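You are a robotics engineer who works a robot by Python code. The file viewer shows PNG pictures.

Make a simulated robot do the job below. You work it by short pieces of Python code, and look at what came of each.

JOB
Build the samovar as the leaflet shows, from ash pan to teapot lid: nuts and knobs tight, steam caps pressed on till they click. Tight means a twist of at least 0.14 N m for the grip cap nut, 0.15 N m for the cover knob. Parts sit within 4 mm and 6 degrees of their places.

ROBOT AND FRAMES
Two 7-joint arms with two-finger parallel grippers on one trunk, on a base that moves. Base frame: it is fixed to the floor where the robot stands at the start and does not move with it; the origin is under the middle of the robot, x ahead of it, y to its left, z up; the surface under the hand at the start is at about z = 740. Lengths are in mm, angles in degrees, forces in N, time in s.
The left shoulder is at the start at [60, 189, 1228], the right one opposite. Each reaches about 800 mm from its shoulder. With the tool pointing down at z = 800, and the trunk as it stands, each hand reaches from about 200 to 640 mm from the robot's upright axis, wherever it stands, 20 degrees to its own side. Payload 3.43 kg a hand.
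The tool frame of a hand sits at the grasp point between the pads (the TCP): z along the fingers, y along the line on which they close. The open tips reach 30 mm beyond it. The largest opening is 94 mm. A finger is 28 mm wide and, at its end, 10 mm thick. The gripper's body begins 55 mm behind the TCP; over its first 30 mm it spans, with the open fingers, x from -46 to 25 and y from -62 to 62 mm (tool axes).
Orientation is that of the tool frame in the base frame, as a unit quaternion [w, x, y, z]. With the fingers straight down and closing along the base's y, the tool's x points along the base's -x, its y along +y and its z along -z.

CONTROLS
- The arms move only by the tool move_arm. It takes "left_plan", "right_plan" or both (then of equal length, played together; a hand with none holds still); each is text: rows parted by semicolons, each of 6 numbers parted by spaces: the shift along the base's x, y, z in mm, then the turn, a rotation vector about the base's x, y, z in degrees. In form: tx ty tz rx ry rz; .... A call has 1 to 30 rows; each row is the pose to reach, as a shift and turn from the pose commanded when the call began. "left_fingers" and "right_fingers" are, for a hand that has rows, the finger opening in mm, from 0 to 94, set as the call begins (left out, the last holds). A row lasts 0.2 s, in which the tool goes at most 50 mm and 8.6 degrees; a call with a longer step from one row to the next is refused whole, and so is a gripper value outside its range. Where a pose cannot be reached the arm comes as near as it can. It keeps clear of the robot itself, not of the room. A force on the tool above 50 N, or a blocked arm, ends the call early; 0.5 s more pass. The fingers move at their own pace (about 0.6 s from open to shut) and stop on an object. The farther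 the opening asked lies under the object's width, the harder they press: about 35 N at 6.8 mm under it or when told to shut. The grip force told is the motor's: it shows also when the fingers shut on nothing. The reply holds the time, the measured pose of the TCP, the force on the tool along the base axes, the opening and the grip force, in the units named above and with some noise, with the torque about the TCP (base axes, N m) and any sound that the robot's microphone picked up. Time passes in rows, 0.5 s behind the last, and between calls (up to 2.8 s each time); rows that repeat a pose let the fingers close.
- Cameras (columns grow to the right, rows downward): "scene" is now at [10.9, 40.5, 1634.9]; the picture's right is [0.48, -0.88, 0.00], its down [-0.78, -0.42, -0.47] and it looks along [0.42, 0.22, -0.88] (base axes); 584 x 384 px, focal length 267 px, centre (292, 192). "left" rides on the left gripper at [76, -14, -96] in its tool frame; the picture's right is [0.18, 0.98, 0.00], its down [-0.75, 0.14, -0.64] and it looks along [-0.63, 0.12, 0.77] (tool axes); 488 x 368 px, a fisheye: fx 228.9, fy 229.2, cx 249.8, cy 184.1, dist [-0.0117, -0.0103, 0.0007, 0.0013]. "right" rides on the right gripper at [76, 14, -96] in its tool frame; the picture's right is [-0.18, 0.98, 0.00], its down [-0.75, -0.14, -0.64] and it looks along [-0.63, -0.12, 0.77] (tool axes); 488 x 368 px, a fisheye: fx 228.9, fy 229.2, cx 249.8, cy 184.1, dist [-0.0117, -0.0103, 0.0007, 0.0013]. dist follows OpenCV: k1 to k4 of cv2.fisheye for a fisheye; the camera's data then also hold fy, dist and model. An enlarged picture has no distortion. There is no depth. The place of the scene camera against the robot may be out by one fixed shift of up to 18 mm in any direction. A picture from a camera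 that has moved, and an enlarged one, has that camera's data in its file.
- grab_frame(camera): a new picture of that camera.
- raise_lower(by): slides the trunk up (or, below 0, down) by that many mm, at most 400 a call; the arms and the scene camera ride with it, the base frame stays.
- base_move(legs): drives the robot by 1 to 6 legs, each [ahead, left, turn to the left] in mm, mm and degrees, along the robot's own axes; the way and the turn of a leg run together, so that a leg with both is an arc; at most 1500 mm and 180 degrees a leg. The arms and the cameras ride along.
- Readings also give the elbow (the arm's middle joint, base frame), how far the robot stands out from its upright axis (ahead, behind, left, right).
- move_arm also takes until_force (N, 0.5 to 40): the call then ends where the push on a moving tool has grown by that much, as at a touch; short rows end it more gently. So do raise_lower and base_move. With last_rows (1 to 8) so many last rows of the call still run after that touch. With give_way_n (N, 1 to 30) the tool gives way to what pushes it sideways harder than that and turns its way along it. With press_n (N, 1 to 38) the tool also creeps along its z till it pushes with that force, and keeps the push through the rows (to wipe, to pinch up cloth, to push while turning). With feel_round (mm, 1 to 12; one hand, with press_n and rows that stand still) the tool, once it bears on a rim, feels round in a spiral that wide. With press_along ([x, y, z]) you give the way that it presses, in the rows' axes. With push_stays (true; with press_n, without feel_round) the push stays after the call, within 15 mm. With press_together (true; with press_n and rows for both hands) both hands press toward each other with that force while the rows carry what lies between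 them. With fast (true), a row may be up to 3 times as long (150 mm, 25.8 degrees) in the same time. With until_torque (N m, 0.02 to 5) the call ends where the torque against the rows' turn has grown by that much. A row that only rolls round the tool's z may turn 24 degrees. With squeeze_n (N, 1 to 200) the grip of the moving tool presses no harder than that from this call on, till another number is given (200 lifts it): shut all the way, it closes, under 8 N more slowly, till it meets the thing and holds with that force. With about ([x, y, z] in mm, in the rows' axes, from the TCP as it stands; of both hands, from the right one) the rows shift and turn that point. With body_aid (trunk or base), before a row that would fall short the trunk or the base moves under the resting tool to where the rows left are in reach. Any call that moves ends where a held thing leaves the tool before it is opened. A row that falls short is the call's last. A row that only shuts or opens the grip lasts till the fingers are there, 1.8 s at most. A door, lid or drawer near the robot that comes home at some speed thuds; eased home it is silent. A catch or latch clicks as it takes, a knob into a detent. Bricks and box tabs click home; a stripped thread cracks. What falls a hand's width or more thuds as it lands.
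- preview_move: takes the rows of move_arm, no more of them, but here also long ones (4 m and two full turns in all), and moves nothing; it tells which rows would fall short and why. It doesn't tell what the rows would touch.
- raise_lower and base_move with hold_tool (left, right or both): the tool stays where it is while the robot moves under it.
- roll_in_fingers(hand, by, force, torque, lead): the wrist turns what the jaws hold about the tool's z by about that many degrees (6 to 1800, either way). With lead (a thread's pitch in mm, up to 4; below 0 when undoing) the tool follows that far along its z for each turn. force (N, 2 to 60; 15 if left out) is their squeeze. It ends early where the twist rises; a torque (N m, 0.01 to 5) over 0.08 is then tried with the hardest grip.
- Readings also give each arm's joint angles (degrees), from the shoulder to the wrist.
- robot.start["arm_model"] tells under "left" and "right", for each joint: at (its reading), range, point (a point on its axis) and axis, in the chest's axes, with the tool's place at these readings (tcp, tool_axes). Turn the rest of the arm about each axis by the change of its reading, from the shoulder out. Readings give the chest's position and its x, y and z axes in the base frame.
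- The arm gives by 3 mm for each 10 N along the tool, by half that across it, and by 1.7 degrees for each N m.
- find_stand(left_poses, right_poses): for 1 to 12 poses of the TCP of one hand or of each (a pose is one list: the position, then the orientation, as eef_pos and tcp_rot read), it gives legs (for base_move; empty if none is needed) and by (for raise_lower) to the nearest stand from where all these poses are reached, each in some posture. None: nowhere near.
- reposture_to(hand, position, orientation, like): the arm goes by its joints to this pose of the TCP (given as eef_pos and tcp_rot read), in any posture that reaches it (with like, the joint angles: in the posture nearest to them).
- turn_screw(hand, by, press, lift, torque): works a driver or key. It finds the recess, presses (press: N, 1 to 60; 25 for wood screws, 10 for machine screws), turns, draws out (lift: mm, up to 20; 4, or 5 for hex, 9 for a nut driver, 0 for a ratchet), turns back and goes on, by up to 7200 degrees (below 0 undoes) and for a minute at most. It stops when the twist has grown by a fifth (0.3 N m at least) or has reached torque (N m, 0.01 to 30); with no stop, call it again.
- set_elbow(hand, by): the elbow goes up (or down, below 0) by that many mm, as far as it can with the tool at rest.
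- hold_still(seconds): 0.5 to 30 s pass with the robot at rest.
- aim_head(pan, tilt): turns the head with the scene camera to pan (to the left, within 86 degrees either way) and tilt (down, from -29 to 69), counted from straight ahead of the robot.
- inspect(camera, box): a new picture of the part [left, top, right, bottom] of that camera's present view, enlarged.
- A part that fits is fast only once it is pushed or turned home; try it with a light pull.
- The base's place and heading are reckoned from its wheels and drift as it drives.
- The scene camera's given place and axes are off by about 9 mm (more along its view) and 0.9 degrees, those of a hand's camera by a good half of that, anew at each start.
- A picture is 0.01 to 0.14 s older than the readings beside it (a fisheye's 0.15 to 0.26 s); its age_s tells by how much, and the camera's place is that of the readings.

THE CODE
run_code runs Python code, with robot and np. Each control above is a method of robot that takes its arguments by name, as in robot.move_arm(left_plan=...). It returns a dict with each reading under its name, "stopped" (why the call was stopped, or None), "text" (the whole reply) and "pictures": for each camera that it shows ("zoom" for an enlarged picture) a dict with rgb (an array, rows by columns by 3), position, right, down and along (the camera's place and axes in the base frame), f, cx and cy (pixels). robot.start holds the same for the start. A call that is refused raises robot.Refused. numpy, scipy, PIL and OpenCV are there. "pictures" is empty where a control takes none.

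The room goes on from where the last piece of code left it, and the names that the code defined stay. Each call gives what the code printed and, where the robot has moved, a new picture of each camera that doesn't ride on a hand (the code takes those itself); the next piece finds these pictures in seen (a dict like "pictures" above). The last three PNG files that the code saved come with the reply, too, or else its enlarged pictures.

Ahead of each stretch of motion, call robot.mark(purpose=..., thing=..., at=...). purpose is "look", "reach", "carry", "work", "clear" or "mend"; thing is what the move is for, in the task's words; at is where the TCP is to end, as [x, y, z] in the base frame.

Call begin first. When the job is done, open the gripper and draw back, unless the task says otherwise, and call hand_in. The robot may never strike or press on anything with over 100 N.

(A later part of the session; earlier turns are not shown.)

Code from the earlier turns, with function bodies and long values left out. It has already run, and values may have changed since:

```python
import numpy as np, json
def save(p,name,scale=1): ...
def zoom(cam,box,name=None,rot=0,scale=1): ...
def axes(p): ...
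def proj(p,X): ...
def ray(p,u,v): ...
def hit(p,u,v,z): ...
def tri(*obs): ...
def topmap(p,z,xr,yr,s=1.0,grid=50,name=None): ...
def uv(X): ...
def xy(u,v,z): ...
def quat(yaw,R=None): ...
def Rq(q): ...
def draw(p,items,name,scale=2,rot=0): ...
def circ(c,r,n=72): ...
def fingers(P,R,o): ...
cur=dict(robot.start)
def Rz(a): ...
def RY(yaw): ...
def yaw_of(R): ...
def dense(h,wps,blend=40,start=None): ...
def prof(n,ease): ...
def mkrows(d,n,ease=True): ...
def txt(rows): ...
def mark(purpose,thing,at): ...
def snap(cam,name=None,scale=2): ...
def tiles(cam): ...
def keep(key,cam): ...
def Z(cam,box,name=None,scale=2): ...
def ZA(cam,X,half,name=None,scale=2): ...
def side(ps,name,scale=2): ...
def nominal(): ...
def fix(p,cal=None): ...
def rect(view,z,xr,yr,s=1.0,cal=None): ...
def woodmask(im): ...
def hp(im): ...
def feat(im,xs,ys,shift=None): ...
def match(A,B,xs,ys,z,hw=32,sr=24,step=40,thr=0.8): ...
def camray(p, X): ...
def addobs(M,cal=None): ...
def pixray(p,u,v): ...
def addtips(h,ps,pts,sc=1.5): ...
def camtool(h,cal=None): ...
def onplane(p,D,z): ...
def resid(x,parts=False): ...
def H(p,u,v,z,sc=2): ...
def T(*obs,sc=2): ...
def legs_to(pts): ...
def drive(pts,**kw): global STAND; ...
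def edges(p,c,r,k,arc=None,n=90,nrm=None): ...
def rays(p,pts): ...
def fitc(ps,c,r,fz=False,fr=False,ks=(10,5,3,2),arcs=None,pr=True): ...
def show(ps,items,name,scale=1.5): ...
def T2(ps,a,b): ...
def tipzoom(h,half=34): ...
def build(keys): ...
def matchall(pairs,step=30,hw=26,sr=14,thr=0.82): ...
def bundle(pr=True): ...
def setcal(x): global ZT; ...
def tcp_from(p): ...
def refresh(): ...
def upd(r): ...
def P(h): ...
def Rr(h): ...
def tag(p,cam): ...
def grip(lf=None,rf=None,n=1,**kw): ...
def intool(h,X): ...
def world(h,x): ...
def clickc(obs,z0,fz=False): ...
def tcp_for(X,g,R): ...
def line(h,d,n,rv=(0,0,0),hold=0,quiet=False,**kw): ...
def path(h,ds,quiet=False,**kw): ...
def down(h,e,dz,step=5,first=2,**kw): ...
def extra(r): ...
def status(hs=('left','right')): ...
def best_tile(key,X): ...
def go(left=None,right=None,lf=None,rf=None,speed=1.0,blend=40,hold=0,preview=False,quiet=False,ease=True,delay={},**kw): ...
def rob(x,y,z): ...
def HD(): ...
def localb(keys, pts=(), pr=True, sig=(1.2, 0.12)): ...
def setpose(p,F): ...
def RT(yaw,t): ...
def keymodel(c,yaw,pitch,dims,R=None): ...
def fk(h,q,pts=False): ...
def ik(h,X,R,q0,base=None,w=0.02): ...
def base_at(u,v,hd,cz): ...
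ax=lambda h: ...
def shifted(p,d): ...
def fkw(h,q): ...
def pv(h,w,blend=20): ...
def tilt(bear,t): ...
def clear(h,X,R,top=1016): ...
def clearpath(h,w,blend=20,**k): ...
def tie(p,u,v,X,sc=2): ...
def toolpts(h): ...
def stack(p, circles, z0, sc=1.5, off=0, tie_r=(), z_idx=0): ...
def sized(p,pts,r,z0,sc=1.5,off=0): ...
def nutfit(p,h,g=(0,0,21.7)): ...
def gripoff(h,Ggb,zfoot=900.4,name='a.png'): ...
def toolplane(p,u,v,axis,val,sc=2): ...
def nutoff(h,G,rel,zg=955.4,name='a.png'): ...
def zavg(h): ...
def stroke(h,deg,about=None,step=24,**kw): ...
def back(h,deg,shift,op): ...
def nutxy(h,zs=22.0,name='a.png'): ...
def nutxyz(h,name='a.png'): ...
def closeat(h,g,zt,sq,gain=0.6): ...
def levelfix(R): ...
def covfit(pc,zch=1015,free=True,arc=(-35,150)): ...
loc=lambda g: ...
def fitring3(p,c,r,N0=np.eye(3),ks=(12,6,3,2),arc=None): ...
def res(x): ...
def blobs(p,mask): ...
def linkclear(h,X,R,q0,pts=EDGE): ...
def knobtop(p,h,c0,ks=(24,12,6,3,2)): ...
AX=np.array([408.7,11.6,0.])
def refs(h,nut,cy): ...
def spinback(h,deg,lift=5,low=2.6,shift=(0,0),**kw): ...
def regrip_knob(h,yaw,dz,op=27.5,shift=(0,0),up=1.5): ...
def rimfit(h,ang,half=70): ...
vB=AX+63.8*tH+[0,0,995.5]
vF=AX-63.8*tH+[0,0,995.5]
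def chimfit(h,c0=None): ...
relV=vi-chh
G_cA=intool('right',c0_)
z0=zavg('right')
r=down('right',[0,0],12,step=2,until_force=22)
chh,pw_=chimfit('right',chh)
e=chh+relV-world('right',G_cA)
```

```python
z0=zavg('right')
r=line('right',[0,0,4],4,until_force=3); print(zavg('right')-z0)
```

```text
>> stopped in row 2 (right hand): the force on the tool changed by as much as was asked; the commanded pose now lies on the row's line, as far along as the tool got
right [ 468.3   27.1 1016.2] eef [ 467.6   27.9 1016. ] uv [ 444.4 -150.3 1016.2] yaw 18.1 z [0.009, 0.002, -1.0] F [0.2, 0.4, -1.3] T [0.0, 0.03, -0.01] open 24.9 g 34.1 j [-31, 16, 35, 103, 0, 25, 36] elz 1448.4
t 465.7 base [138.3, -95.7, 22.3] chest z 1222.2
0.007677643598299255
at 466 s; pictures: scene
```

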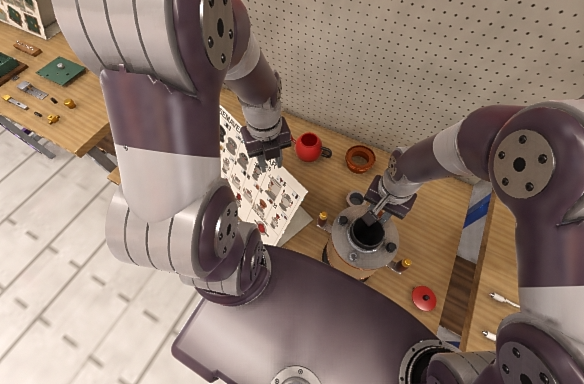

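```python
Xp=rob(350,-150,1100)
mark('clear','steam cap',Xp)
grip(rf=33)
go(right=[P('right')+[0,0,45],(Xp,20)],blend=20)
nS10=ZA('scene',[408,10,990],45,'b.png')
mark('reach','steam cap',xy(621,650,775))
drive([(145,262,28)])
s1=snap('scene','s1.png'); r1=snap('right','r1.png')
```

```text
right [ 468.5   27.2 1015.7] eef [ 467.7   26.8 1015.8] uv [ 444.6 -150.3 1015.7] yaw 18.3 z [0.007, 0.003, -1.0] F [0.1, 0.5, 0.9] T [-0.01, -0.02, -0.02] open 32.4 g 0.0 j [-31, 16, 35, 103, 0, 25, 36] elz 1448.4
t 466.4 base [138.3, -95.8, 22.3] chest z 1222.2
right [ 518.9 -103.9 1101.8] eef [ 518.1 -102.5 1101.6] uv [ 442.2 -290.8 1101.8] yaw 20.2 z [-0.007, 0.001, -1.0] F [0.3, 0.0, -1.0] T [0.01, 0.03, 0.03] open 32.4 g 0.1 j [-7, -1, 30, 115, 1, 37, 8] elz 1504.2
t 468.1 base [138.2, -95.8, 22.3] chest z 1223.6
[[74.8, 399.3, 5.7]]
left [ 166.1  687.8 1102.1] eef [ 168.5  687.2 1102.2] uv [ 411.7  575.5 1102.1] yaw -103.3 z [-0.001, 0.001, -1.0] F [0.0, 0.4, 0.3] T [-0.04, -0.02, -0.02] open 27.8 g 0.0 j [17, -4, 27, 124, 0, 33, -150] elz 1515.3
right [ 406.4  338.6 1100.4] eef [ 407.6  339.9 1101.3] uv [ 503.6  161.7 1100.4] yaw 26.9 z [-0.008, -0.003, -1.0] F [0.1, -0.1, -0.2] T [0.0, 0.01, -0.02] open 32.4 g 0.1 j [-7, -1, 30, 115, 0, 37, 9] elz 1505.1
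t 470.8 base [28.7, 302.5, 29.4] chest z 1222.7
base uv [139.9 269.7  29.4]
at 471 s; pictures: scene, b.png, s1.png, r1.png
```

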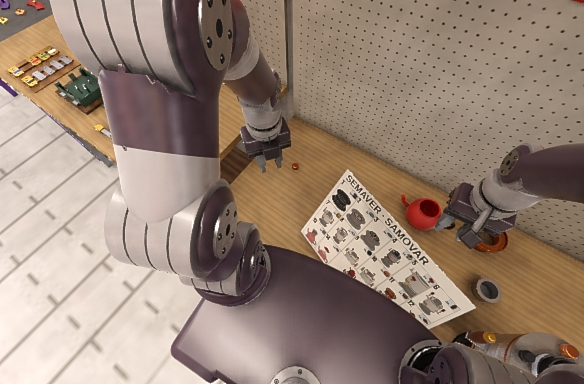

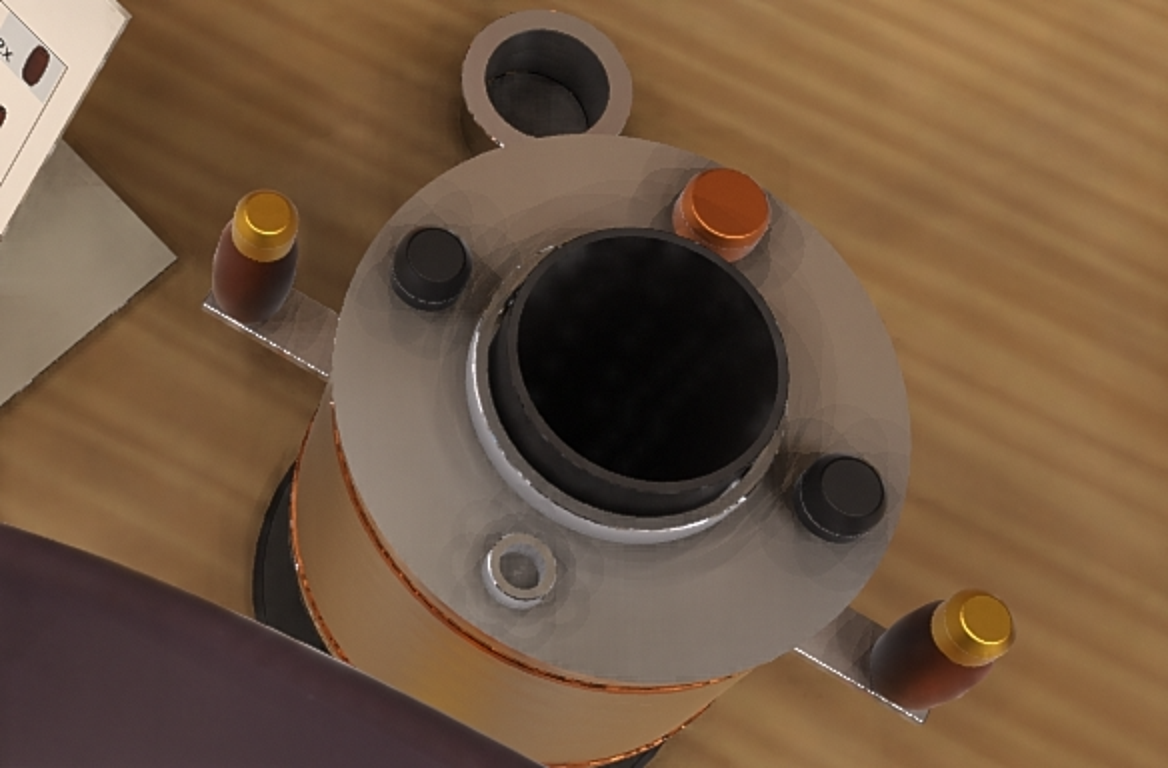

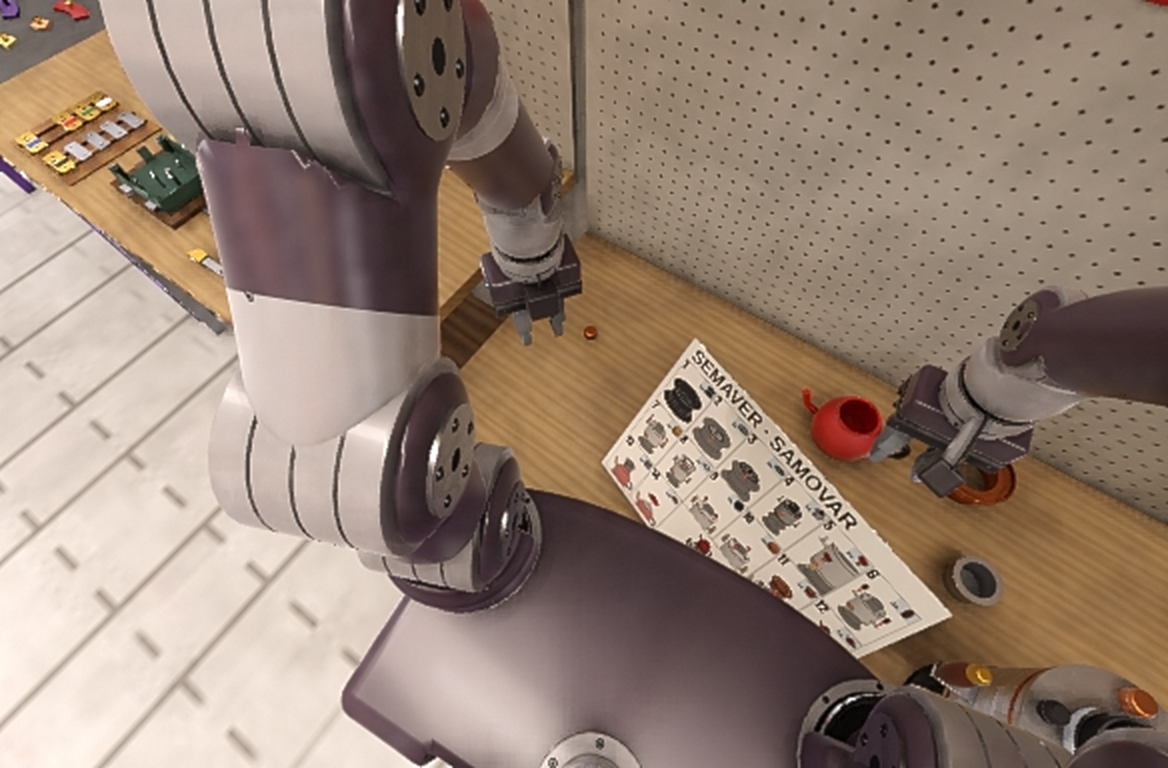

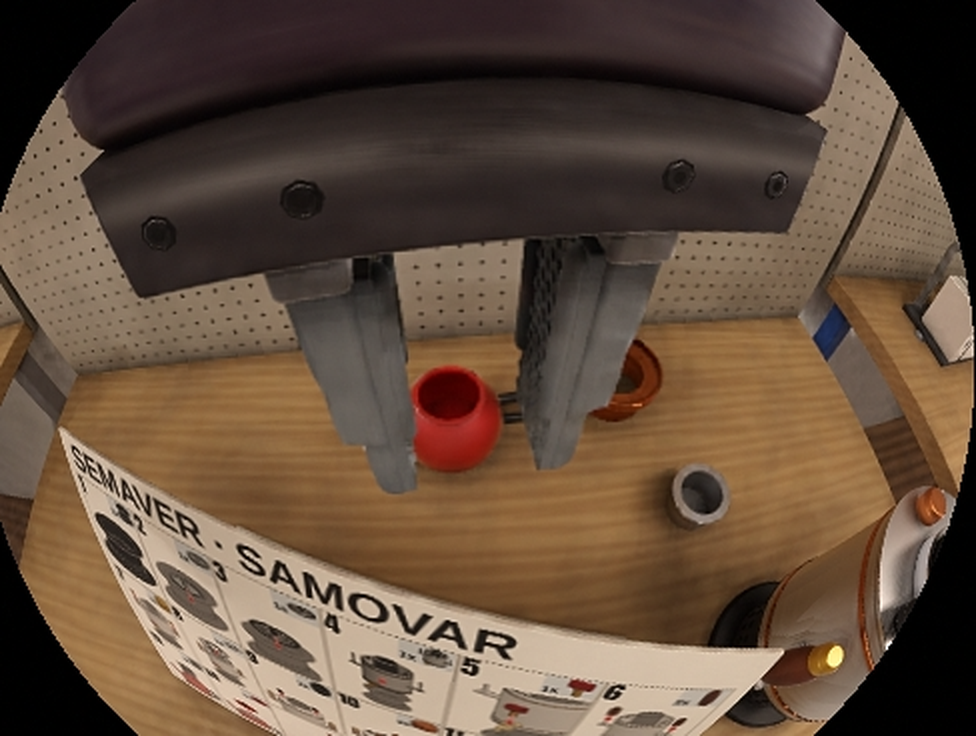

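```python
capB=H(s1,590,332,752); print(capB,uv(capB))
zc=ZA('scene',xy(745,-33,770),22); zr=ZA('right',xy(745,-33,770),36); side([zc],'a.png',1.6); side([zr],'b.png',1.6)
zl=Z('scene',[295,205,425,315],'c.png')
```

```text
[328.9 833.8 752. ] [617.3 649.9 752. ]
at 471 s; pictures: a.png, b.png, c.png
```

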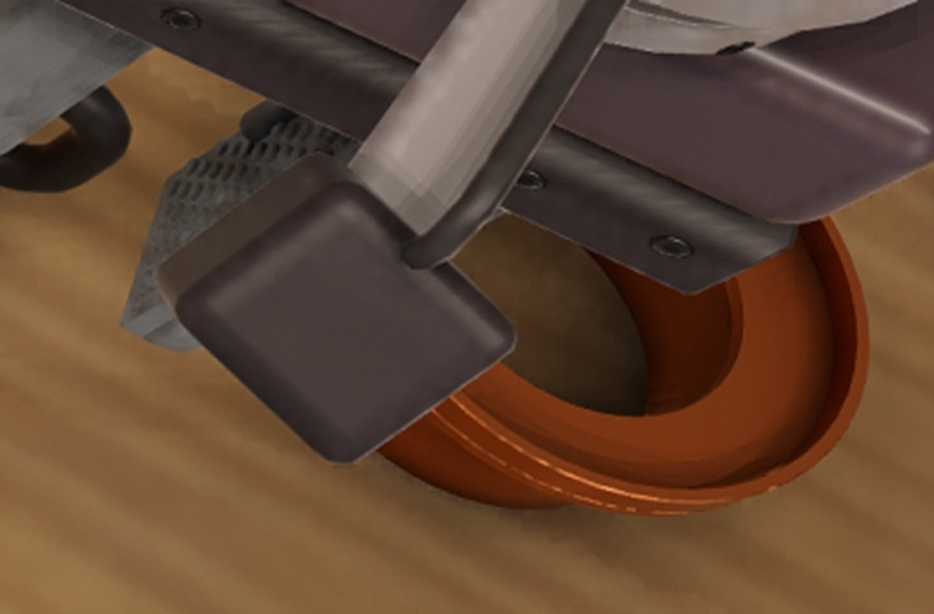

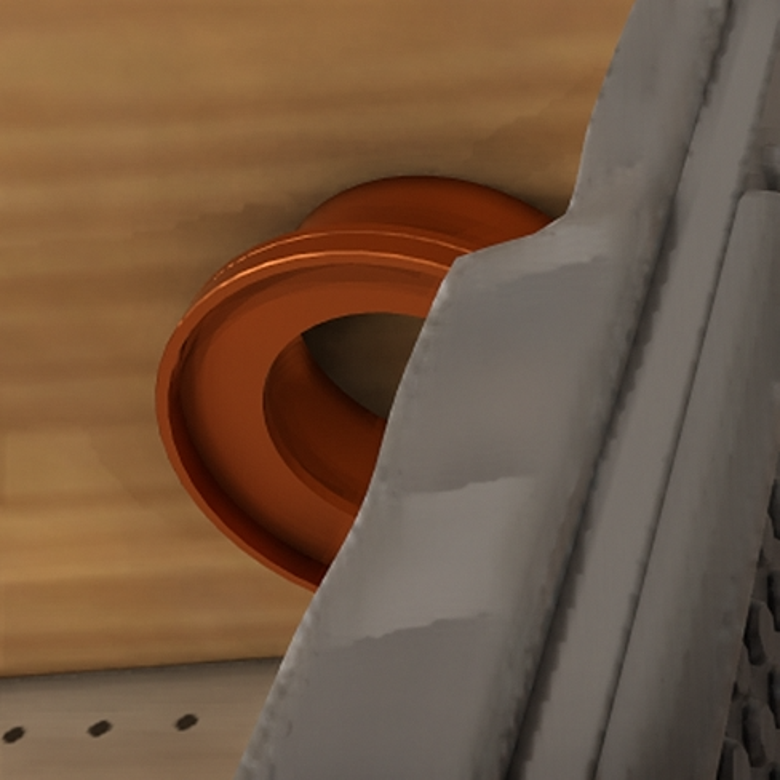

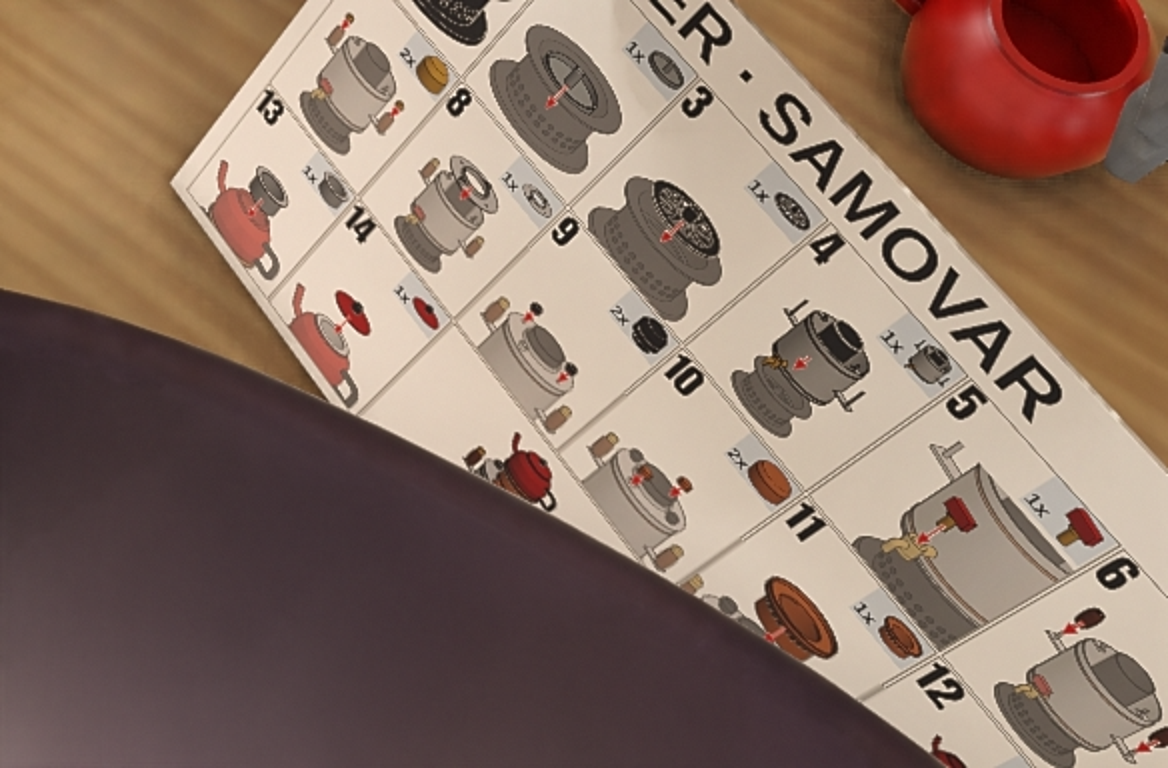

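```python
ro=[(zc,[(835,222),(862,290),(868,350),(845,425),(790,482)],1.6),(zr,[(156,400),(180,325),(165,450),(230,535),(310,592),(250,267),(340,252)],1.6)]
cro,rro=clickc(ro,785)
cri,rri=clickc([(zc,[(738,285),(744,330),(720,385),(660,416),(590,410),(530,385)],1.6),(zr,[(263,405),(280,355),(320,322),(380,312),(285,465),(340,510)],1.6)],780)
crf,rrf=clickc([(zc,[(385,455),(440,490),(500,507),(550,505)],1.6),(zr,[(303,228),(350,188),(415,176),(480,186),(545,214)],1.6)],741,fz=True)
print(uv(cro),uv(cri),uv(crf))
```

```text
click [685.5, 254.94, 805.52, 54.94] 1.27
click [677.99, 255.15, 807.63, 32.15] 1.27
click [695.98, 251.3, 741.0, 40.9] 1.83
[731.1 -20.4 805.5] [724.2 -17.4 807.6] [739.4 -27.7 741. ]
at 471 s; pictures: none, as the robot has not moved
```

```python
crn=np.array([697,250,741.]); capB=np.array([330,834,741.])
wr=[(np.array([570,295,1065]),24),(crn+[-10,0,200],20),(crn+[0,0,125],20)]
wl=[(np.array([290,800,1020]),-105),(capB+[0,0,130],-105),(capB+[0,0,72],-105)]
EDGE=np.linspace([358,608,1010],[373,186,1010],60)
X,Q,*_=dense('right',wr+[crn+[0,0,60]],30); q=np.array(cur['right_joint angles'],float); o=[]
for i in list(range(0,600,60))+[599]:
    r_=linkclear('right',X[i],Q[i],q); q=r_[0]; o.append((r_[1],r_[3],r_[5]))
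print(o)
t=go(left=wl,right=wr,blend=30,preview=True); t2=go(right=wr+[crn+[0,0,55]],blend=30,preview=True)
if 'every row' in t:
    mark('reach','steam cap',capB+[0,0,33])
    go(left=wl,right=wr,blend=30,lf=40,rf=18)
    pb=ZA('left',capB+[0,0,8],34,'a.png'); pc=ZA('right',crn+[0,0,40],95,'b.png')
```

```text
[(np.float64(0.0), 223, 61), (np.float64(0.0), 227, 76), (np.float64(0.0), 229, 111), (np.float64(0.0), 229, 152), (np.float64(0.0), 229, 162), (np.float64(0.0), 229, 161), (np.float64(0.0), 229, 173), (np.float64(0.0), 229, 194), (np.float64(0.0), 229, 205), (np.float64(0.0), 229, 210), (np.float64(0.0), 187, 221)]
11 every row is in reach
12 every row is in reach
left [331.4 835.2 812.6] eef [332.  835.6 813.2] uv [620.1 650.2 812.6] yaw -104.8 z [0.001, 0.001, -1.0] F [-0.6, -0.2, -0.9] T [0.01, 0.02, 0.03] open 40.2 g 0.1 j [15, 72, 20, 56, 0, 31, -149] elz 1231.9
right [698.7 253.2 868.9] eef [698.9 253.7 868.4] uv [742.7 -27.  868.9] yaw 19.7 z [0.001, -0.001, -1.0] F [0.7, 0.7, 0.0] T [-0.03, 0.0, 0.0] open 17.8 g 0.0 j [20, 74, 15, 46, 0, 46, -11] elz 1236.8
t 474.1 base [28.7, 302.4, 29.4] chest z 1223.5
at 474 s; pictures: scene, a.png, b.png
```

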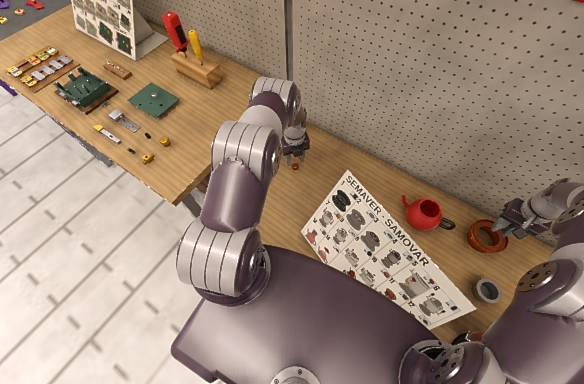

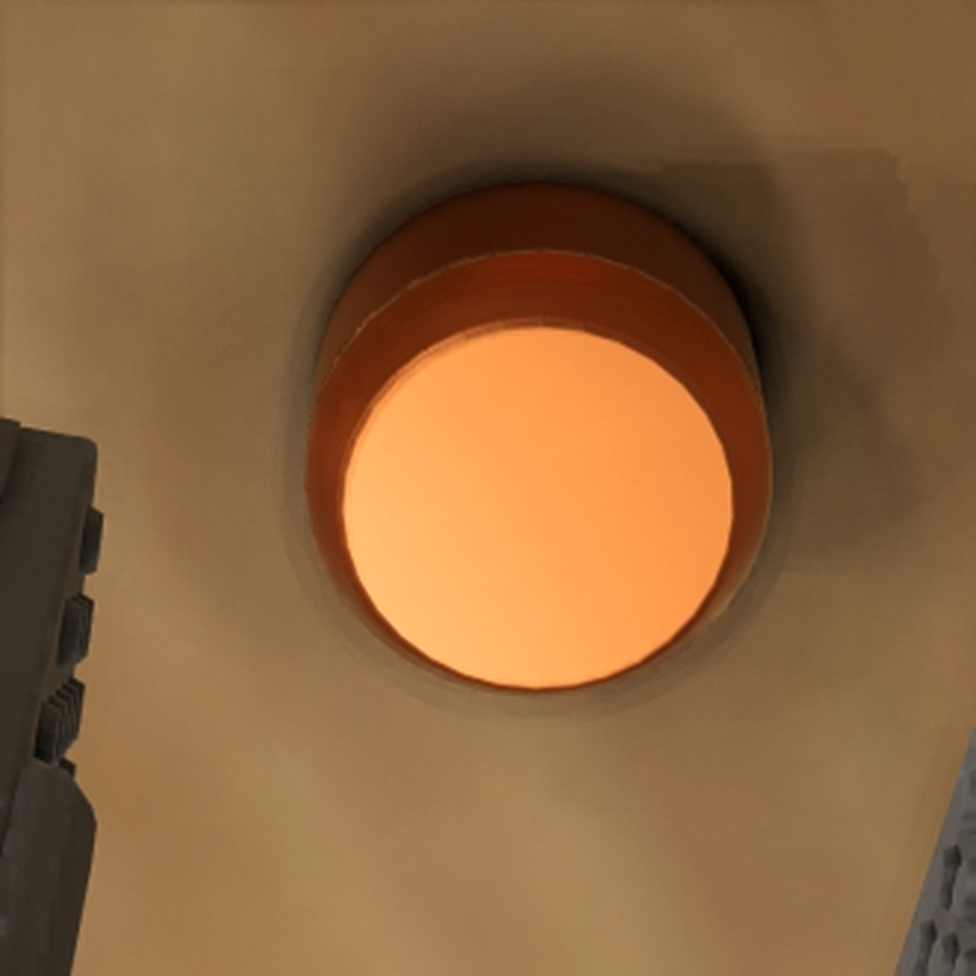

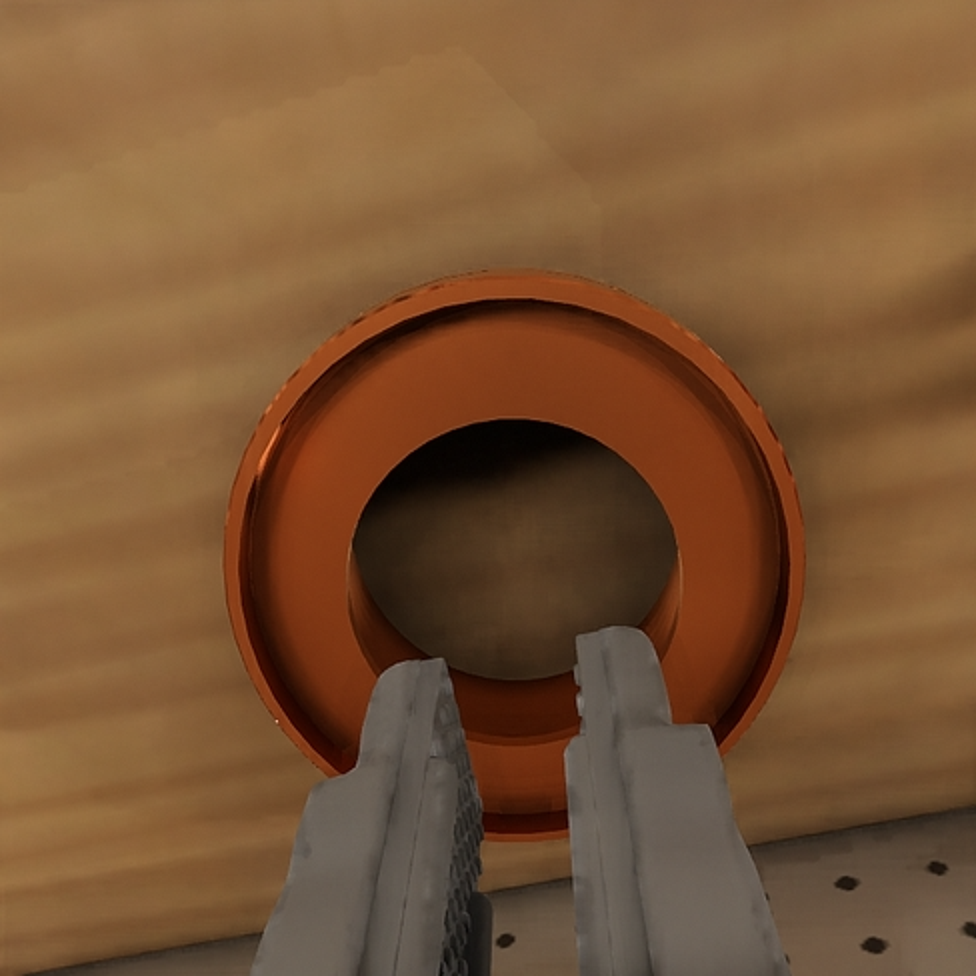

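```python
cb_,rb_=fitc([pb],H(pb,539,505,755),10.9,fz=True,ks=(4,2)); cs,rs=fitc([pb],cb_-[0,0,4.1],13,fz=True,ks=(4,2)); capB=np.r_[cs[:2],741.]
sk_bot=[(353,545),(375,620),(410,652),(480,677),(520,680),(570,672),(645,617),(676,550)]
bore=[(346,585),(360,510),(420,445),(515,419),(610,445),(670,510),(684,585),(675,635),(360,660),(520,745)]
lip=[(224,565),(250,450),(340,338),(520,277),(690,345),(780,460),(805,570),(780,680),(520,841),(270,710)]
for r_sk in (39.6,40.3):
    c=sized(pc,sk_bot,r_sk,741,sc=2); print('skirt foot by size',c)
xk=stack(pc,[sk_bot,bore,lip],741,sc=2)
zc=ZA('scene',crn+[0,0,30],22)
cbore,rbore=fitc([pc],[xk[0],xk[1],xk[4]],xk[5],fz=True,ks=(4,2))
show([zc],[circ([xk[0],xk[1],xk[4]],xk[5]),circ([xk[0],xk[1],xk[6]],xk[7]),circ([xk[0],xk[1],741],xk[3]+3)],'a.png',2)
```

```text
circle [333.2, 835.85, 755.0] r 10.77 n 76 inl 1.00 med 0.05
circle [333.19, 835.74, 750.9] r 12.89 n 83 inl 1.00 med 0.04
skirt foot by size [700.5 250.3 745.4]
skirt foot by size [701.7 250.4 741.7]
stack [701.87, 251.2, 741.0, 40.39, 783.61, 34.5, 792.14, 55.63] err 2.12
circle [701.99, 251.48, 783.61] r 34.19 n 79 inl 0.89 med 0.06
at 474 s; pictures: a.png
```

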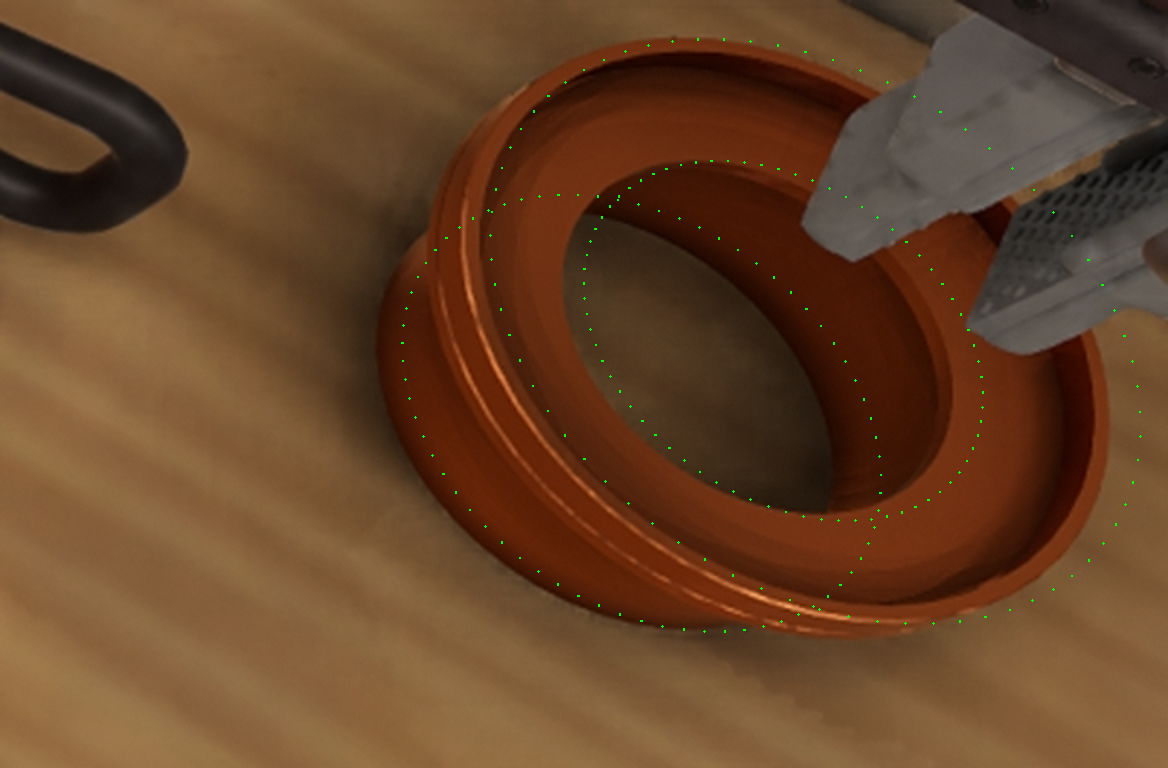

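```python
crn=np.array([701.9,251.4,741.])
XR=crn+[0,0,57]; XL=capB+[0,0,33.5]
go(left=[XL],right=[XR+[0,0,30],XR],speed=0.45,blend=10)
r=upd(robot.move_arm(left_plan=txt([np.zeros(6)]*3),right_plan=txt([np.zeros(6)]*3),left_fingers=0,right_fingers=52,squeeze_n=22)); extra(r); status()
pb=ZA('left',capB+[0,0,8],40,'a.png'); pc=ZA('right',crn+[0,0,40],115,'b.png')
```

```text
left [332.2 835.4 772.6] eef [333.5 835.1 772.4] uv [621.  650.2 772.6] yaw -104.8 z [0.002, 0.001, -1.0] F [0.0, 0.1, -0.5] T [-0.01, -0.01, 0.02] open 40.2 g 0.0 j [15, 81, 18, 50, 0, 32, -149] elz 1190.7
right [702.2 249.9 795. ] eef [701.4 251.6 794.9] uv [744.7 -31.3 795. ] yaw 19.9 z [0.0, -0.002, -1.0] F [-0.5, 0.3, 0.0] T [0.02, 0.0, -0.02] open 17.8 g 0.0 j [20, 92, 8, 32, 0, 48, -11] elz 1160.6
t 475.6 base [28.7, 302.4, 29.4] chest z 1223.5
left [331.6 835.5 772.4] eef [333.8 835.3 772.3] uv [620.4 650.5 772.4] yaw -104.8 z [-0.001, -0.001, -1.0] F [-0.3, -0.6, -0.2] T [-0.04, -0.02, -0.02] open 24.9 g 20.8 j [15, 81, 18, 49, 0, 32, -149] elz 1190.6
right [702.4 250.  794.5] eef [701.4 251.7 794.5] uv [744.9 -31.4 794.5] yaw 19.9 z [-0.0, -0.004, -1.0] F [0.2, -0.3, -0.4] T [-0.08, -0.01, 0.04] open 45.1 g 0.1 j [20, 92, 8, 32, 0, 48, -11] elz 1156.5
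t 481.1 base [28.7, 302.4, 29.4] chest z 1223.5
at 482 s; pictures: scene, a.png, b.png
```

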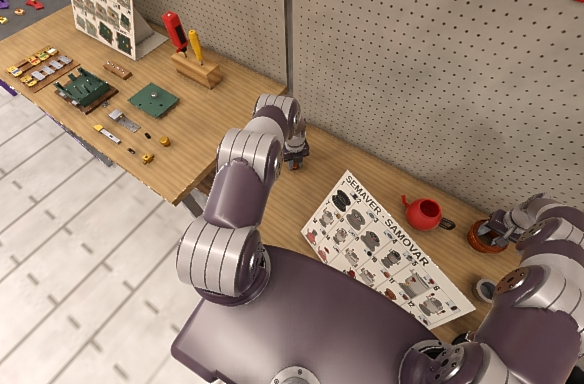

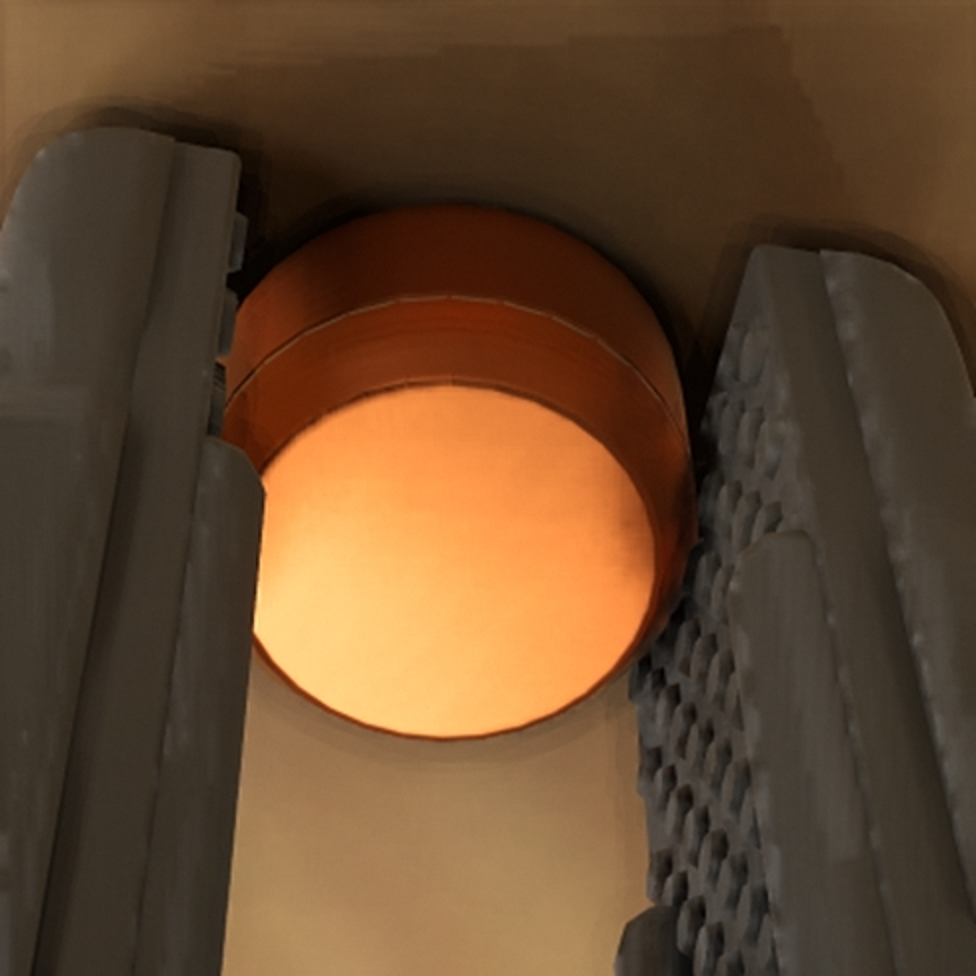

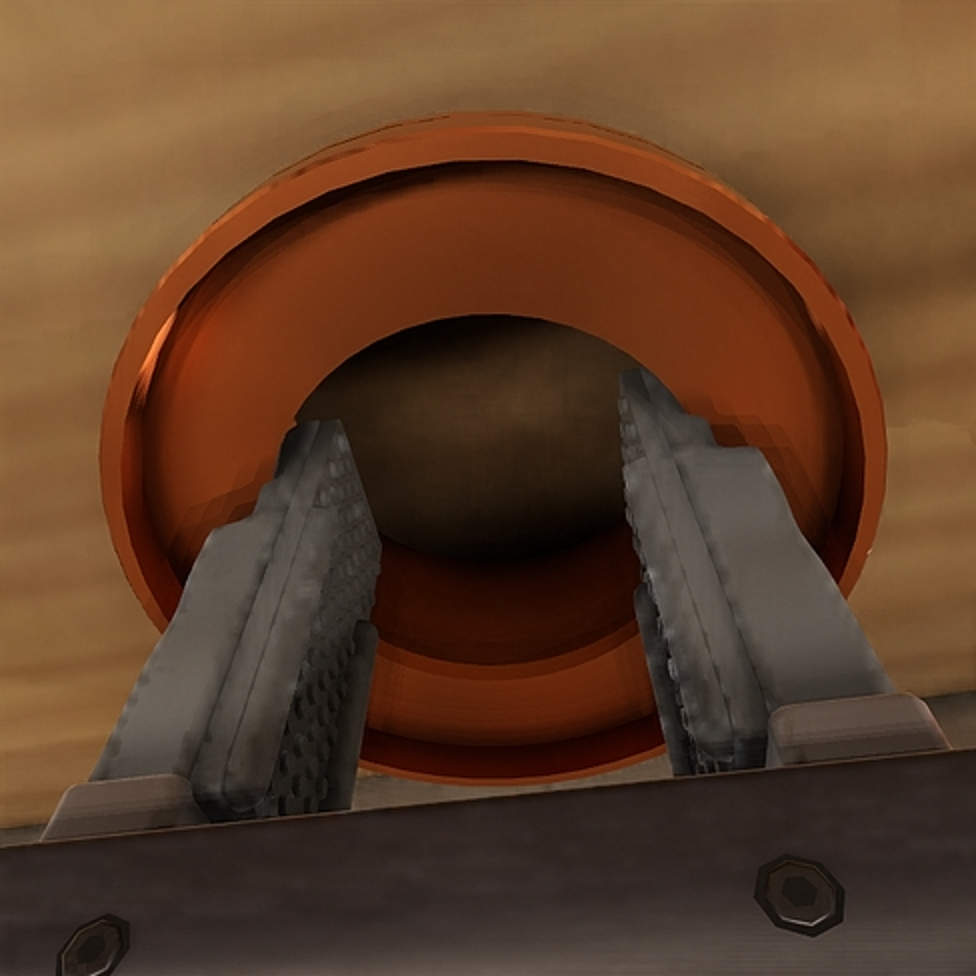

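```python
ct,rt=fitc([pb],H(pb,450,560,755),10.9,fz=True,ks=(4,2)); cs,rs=fitc([pb],ct-[0,0,4.1],13,fz=True,ks=(4,2),arcs=[(20,130)])
G_cB=intool('left',cs*[1,1,0]+[0,0,741]); R_pD=Rr('left'); print(G_cB)
cl,rl_=fitc([pc],crn+[0,0,51],55.6,fz=True,ks=(8,4,2)); cbo,rbo=fitc([pc],[*cl[:2],783.6],34.2,fz=True,ks=(6,3,2)); G_cr=intool('right',cbo*[1,1,0]+[0,0,741]); R_pE=Rr('right'); print(G_cr,intool('right',cl))
mark('carry','steam cap',[348,-8,1016])
go(left=[P('left')+[0,0,40]],right=[P('right')+[-3,0,40]],speed=0.5,hold=2)
pc2=ZA('right',world('right',G_cr)+[0,0,40],115)
cl2,_=fitc([pc2],world('right',G_cr)+[0,0,51],rl_,fz=True,ks=(8,4,2)); print(intool('right',cl2)); show([pc2],[circ(cl2,rl_)],'b.png',2); print(cur.get('right_mean force'))
```

```text
circle [331.28, 835.32, 755.0] r 10.76 n 67 inl 1.00 med 0.03
circle [331.29, 835.35, 750.9] r 12.81 n 87 inl 1.00 med 0.03
[-0.2 -0.2 31.4]
circle [702.01, 249.74, 792.0] r 55.31 n 75 inl 0.97 med 0.05
circle [702.68, 249.91, 783.6] r 33.88 n 78 inl 0.92 med 0.06
[-0.4  0.1 53.5] [ 0.4 -0.1  2.5]
left [332.9 835.6 812.7] eef [334.3 836.3 813.2] uv [621.7 650.1 812.7] yaw -104.8 z [-0.001, 0.001, -1.0] F [-0.4, -0.3, 0.2] T [-0.02, 0.01, 0.0] open 24.9 g 21.0 j [15, 72, 20, 56, 0, 32, -149] elz 1232.0
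right [698.8 250.9 834.5] eef [697.  250.8 834.4] uv [741.9 -29.1 834.5] yaw 19.9 z [-0.0, -0.0, -1.0] F [0.4, -0.1, -1.5] T [0.01, 0.0, -0.01] open 45.1 g 0.0 j [21, 80, 13, 41, 0, 45, -11] elz 1208.0
t 483.1 base [28.7, 302.4, 29.4] chest z 1223.5
circle [698.49, 250.8, 831.95] r 55.21 n 78 inl 0.91 med 0.13
[ 0.3 -0.   2.5]
[-0.13, -0.77, -0.77]
at 483 s; pictures: scene, b.png
```

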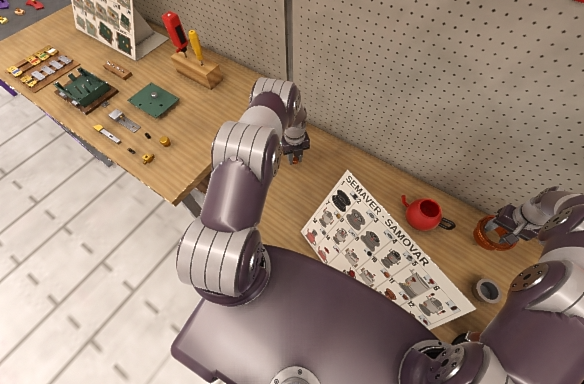

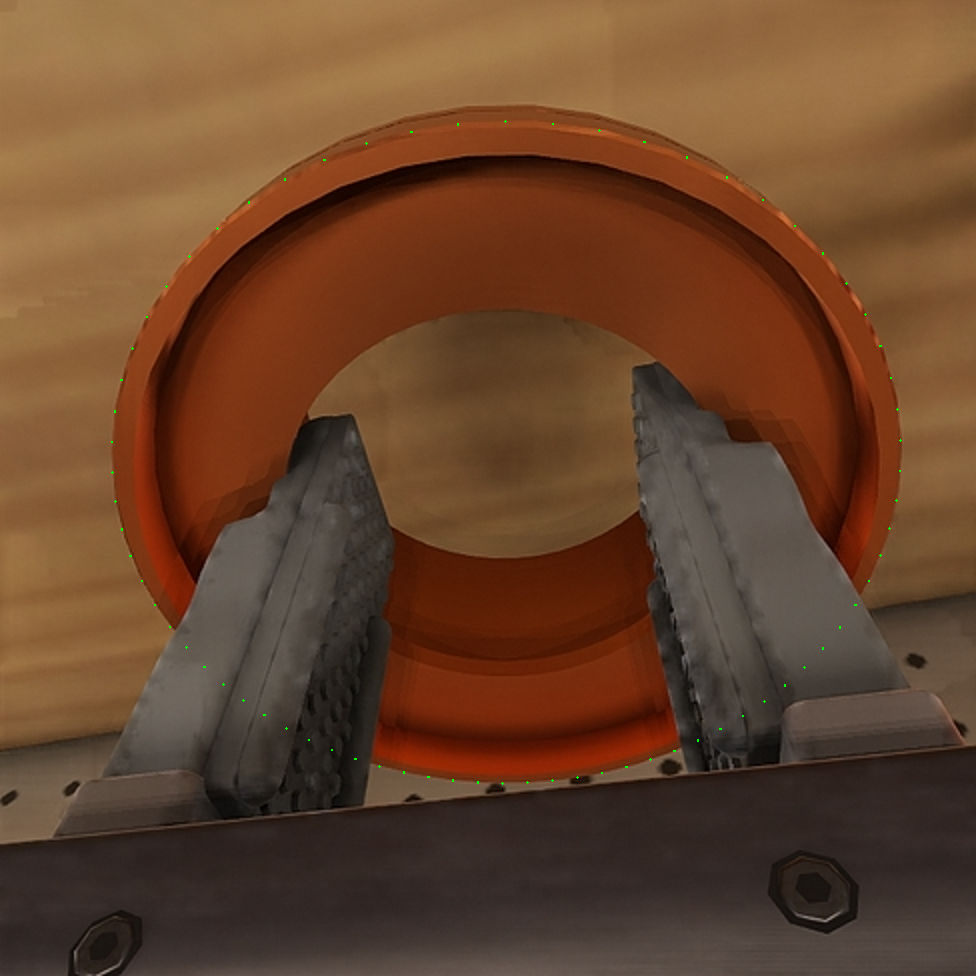

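```python
for (u,v,hd,cz) in ((100,20,5,1303),(105,10,5,1303),(110,10,8,1303),(100,0,5,1320)):
    b=base_at(u,v,hd,cz); o=[]
    for nm,h,X,yw,q0 in (('ventF','left',vF+[0,0,20],-161.6,[-45,20,25,110,0,20,-120]),('crown','right',AX+[0,0,1050],5,[-10,5,30,120,0,20,10]),('potpick','left',xy(703,167,846),18,[0,70,15,50,0,30,10]),
        ('potplace','left',AX+[0,0,1175],18,[-45,10,25,110,0,30,55]),('strpick','right',xy(589,-77,809),5,[0,70,15,50,0,30,0]),('strpickL','left',xy(589,-77,809),5,[-20,70,15,50,0,30,20]),('strplace','right',AX+[0,0,1200],5,[-10,0,30,120,0,30,10]),('lidpick','right',xy(375,-405,785),5,[20,60,30,80,0,0,-20]),('lidplace','right',AX+[0,0,1200],5,[-10,0,30,120,0,30,10])):
        q,e=ik(h,X,RY(yw),q0,b); o.append('%s e%.0f j4 %d j6 %d'%(nm,e,q[3],q[5]))
    print(u,v,hd,cz,' | '.join(o))
```

```text
100 20 5 1303 ventF e0 j4 104 j6 12 | crown e0 j4 113 j6 10 | potpick e0 j4 44 j6 35 | potplace e0 j4 102 j6 40 | strpick e0 j4 34 j6 39 | strpickL e0 j4 47 j6 27 | strplace e0 j4 117 j6 38 | lidpick e0 j4 68 j6 4 | lidplace e0 j4 117 j6 38
105 10 5 1303 ventF e0 j4 106 j6 10 | crown e0 j4 114 j6 10 | potpick e0 j4 45 j6 33 | potplace e0 j4 105 j6 39 | strpick e0 j4 35 j6 38 | strpickL e0 j4 49 j6 25 | strplace e0 j4 118 j6 38 | lidpick e0 j4 70 j6 2 | lidplace e0 j4 118 j6 38
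110 10 8 1303 ventF e0 j4 104 j6 11 | crown e0 j4 116 j6 8 | potpick e0 j4 44 j6 34 | potplace e0 j4 103 j6 39 | strpick e0 j4 40 j6 33 | strpickL e0 j4 48 j6 26 | strplace e0 j4 121 j6 37 | lidpick e0 j4 77 j6 0 | lidplace e0 j4 121 j6 37
100 0 5 1320 ventF e0 j4 105 j6 7 | crown e0 j4 111 j6 8 | potpick e0 j4 41 j6 35 | potplace e0 j4 106 j6 35 | strpick e0 j4 26 j6 44 | strpickL e0 j4 46 j6 25 | strplace e0 j4 117 j6 35 | lidpick e0 j4 67 j6 2 | lidplace e0 j4 117 j6 35
at 483 s; pictures: none, as the robot has not moved
```

```python
mark('carry','steam cap',[348,-8,1016])
r=upd(robot.raise_lower(by=80)); extra(r); status()
RD1=Rz((29.4-150)-yaw_of(R_pD))*R_pD; RE1=Rz(29.4-yaw_of(R_pE))*R_pE
wl=[P('left')+[-15,-15,90],(rob(330,230,1100),RD1)]
wr=[P('right')+[-20,-5,110],(rob(400,-285,1100),RE1),(rob(370,-290,1125),RE1)]
X,Q,*_=dense('right',wr,30); print([linkclear('right',X[i],Q[i],cur['right_joint angles'])[5] for i in range(0,600,100)], uv(wr[-1][0]))
t=go(left=wl,right=wr,blend=30,preview=True)
if 'every row' in t:
    go(left=wl,right=wr,blend=30,speed=0.9)
    drive([(100,12,6)])
    s1=snap('scene','s1.png'); nS11=ZA('scene',[408,10,990],45,'b.png')
```

```text
left [333.6 837.5 892.8] eef [334.3 836.4 892.3] uv [623.1 651.5 892.8] yaw -104.8 z [-0.0, -0.002, -1.0] F [-0.1, -0.9, -0.3] T [0.0, -0.05, 0.01] open 24.9 g 21.0 j [15, 73, 18, 58, 0, 32, -149] elz 1313.1
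right [699.4 249.4 914. ] eef [697.9 249.4 914. ] uv [741.9 -30.7 914. ] yaw 19.8 z [-0.002, -0.002, -1.0] F [-0.4, 0.2, -1.1] T [0.0, 0.02, 0.03] open 45.1 g 0.1 j [21, 79, 13, 42, 0, 45, -11] elz 1288.1
t 484.8 base [28.7, 302.4, 29.4] chest z 1298.7
[211, 207, 211, 191, 177, 142] [ 544.2   29.7 1125. ]
9 every row is in reach
left [ 203.   663.6 1100.5] eef [ 205.2  663.5 1100.9] uv [ 436.8  539.3 1100.5] yaw -120.9 z [0.002, 0.003, -1.0] F [-0.3, 0.6, -0.4] T [0.03, 0.0, 0.02] open 24.8 g 21.4 j [8, 8, 33, 121, 0, 18, -158] elz 1557.9
right [ 493.3  233.5 1126.4] eef [ 491.1  233.9 1126.5] uv [ 544.9   31.7 1126.4] yaw 29.5 z [0.004, -0.002, -1.0] F [0.0, -0.1, -0.4] T [0.02, -0.01, 0.02] open 45.1 g 0.1 j [18, 9, 34, 107, 0, 30, -18] elz 1548.0
t 487.9 base [28.7, 302.4, 29.4] chest z 1299.1
[[-20.6, -261.7, -23.4]]
left [ 389.5  307.5 1101.4] eef [ 391.3  308.3 1102.1] uv [ 476.3  139.2 1101.4] yaw -144.2 z [0.003, 0.005, -1.0] F [0.0, -0.4, 0.6] T [0.0, -0.03, -0.03] open 24.8 g 20.6 j [8, 8, 33, 121, 0, 18, -158] elz 1551.3
right [ 485.4 -200.9 1125.4] eef [ 485.6 -200.3 1125.2] uv [ 374.8 -368.1 1125.4] yaw 6.2 z [-0.001, -0.003, -1.0] F [-0.2, 0.1, -0.9] T [0.01, -0.01, 0.02] open 45.1 g 0.0 j [18, 9, 34, 107, 0, 30, -18] elz 1549.8
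t 497.6 base [85.1, 50.0, 6.0] chest z 1299.6
base uv [97.6 14.5  6. ]
at 498 s; pictures: scene, s1.png, b.png
```

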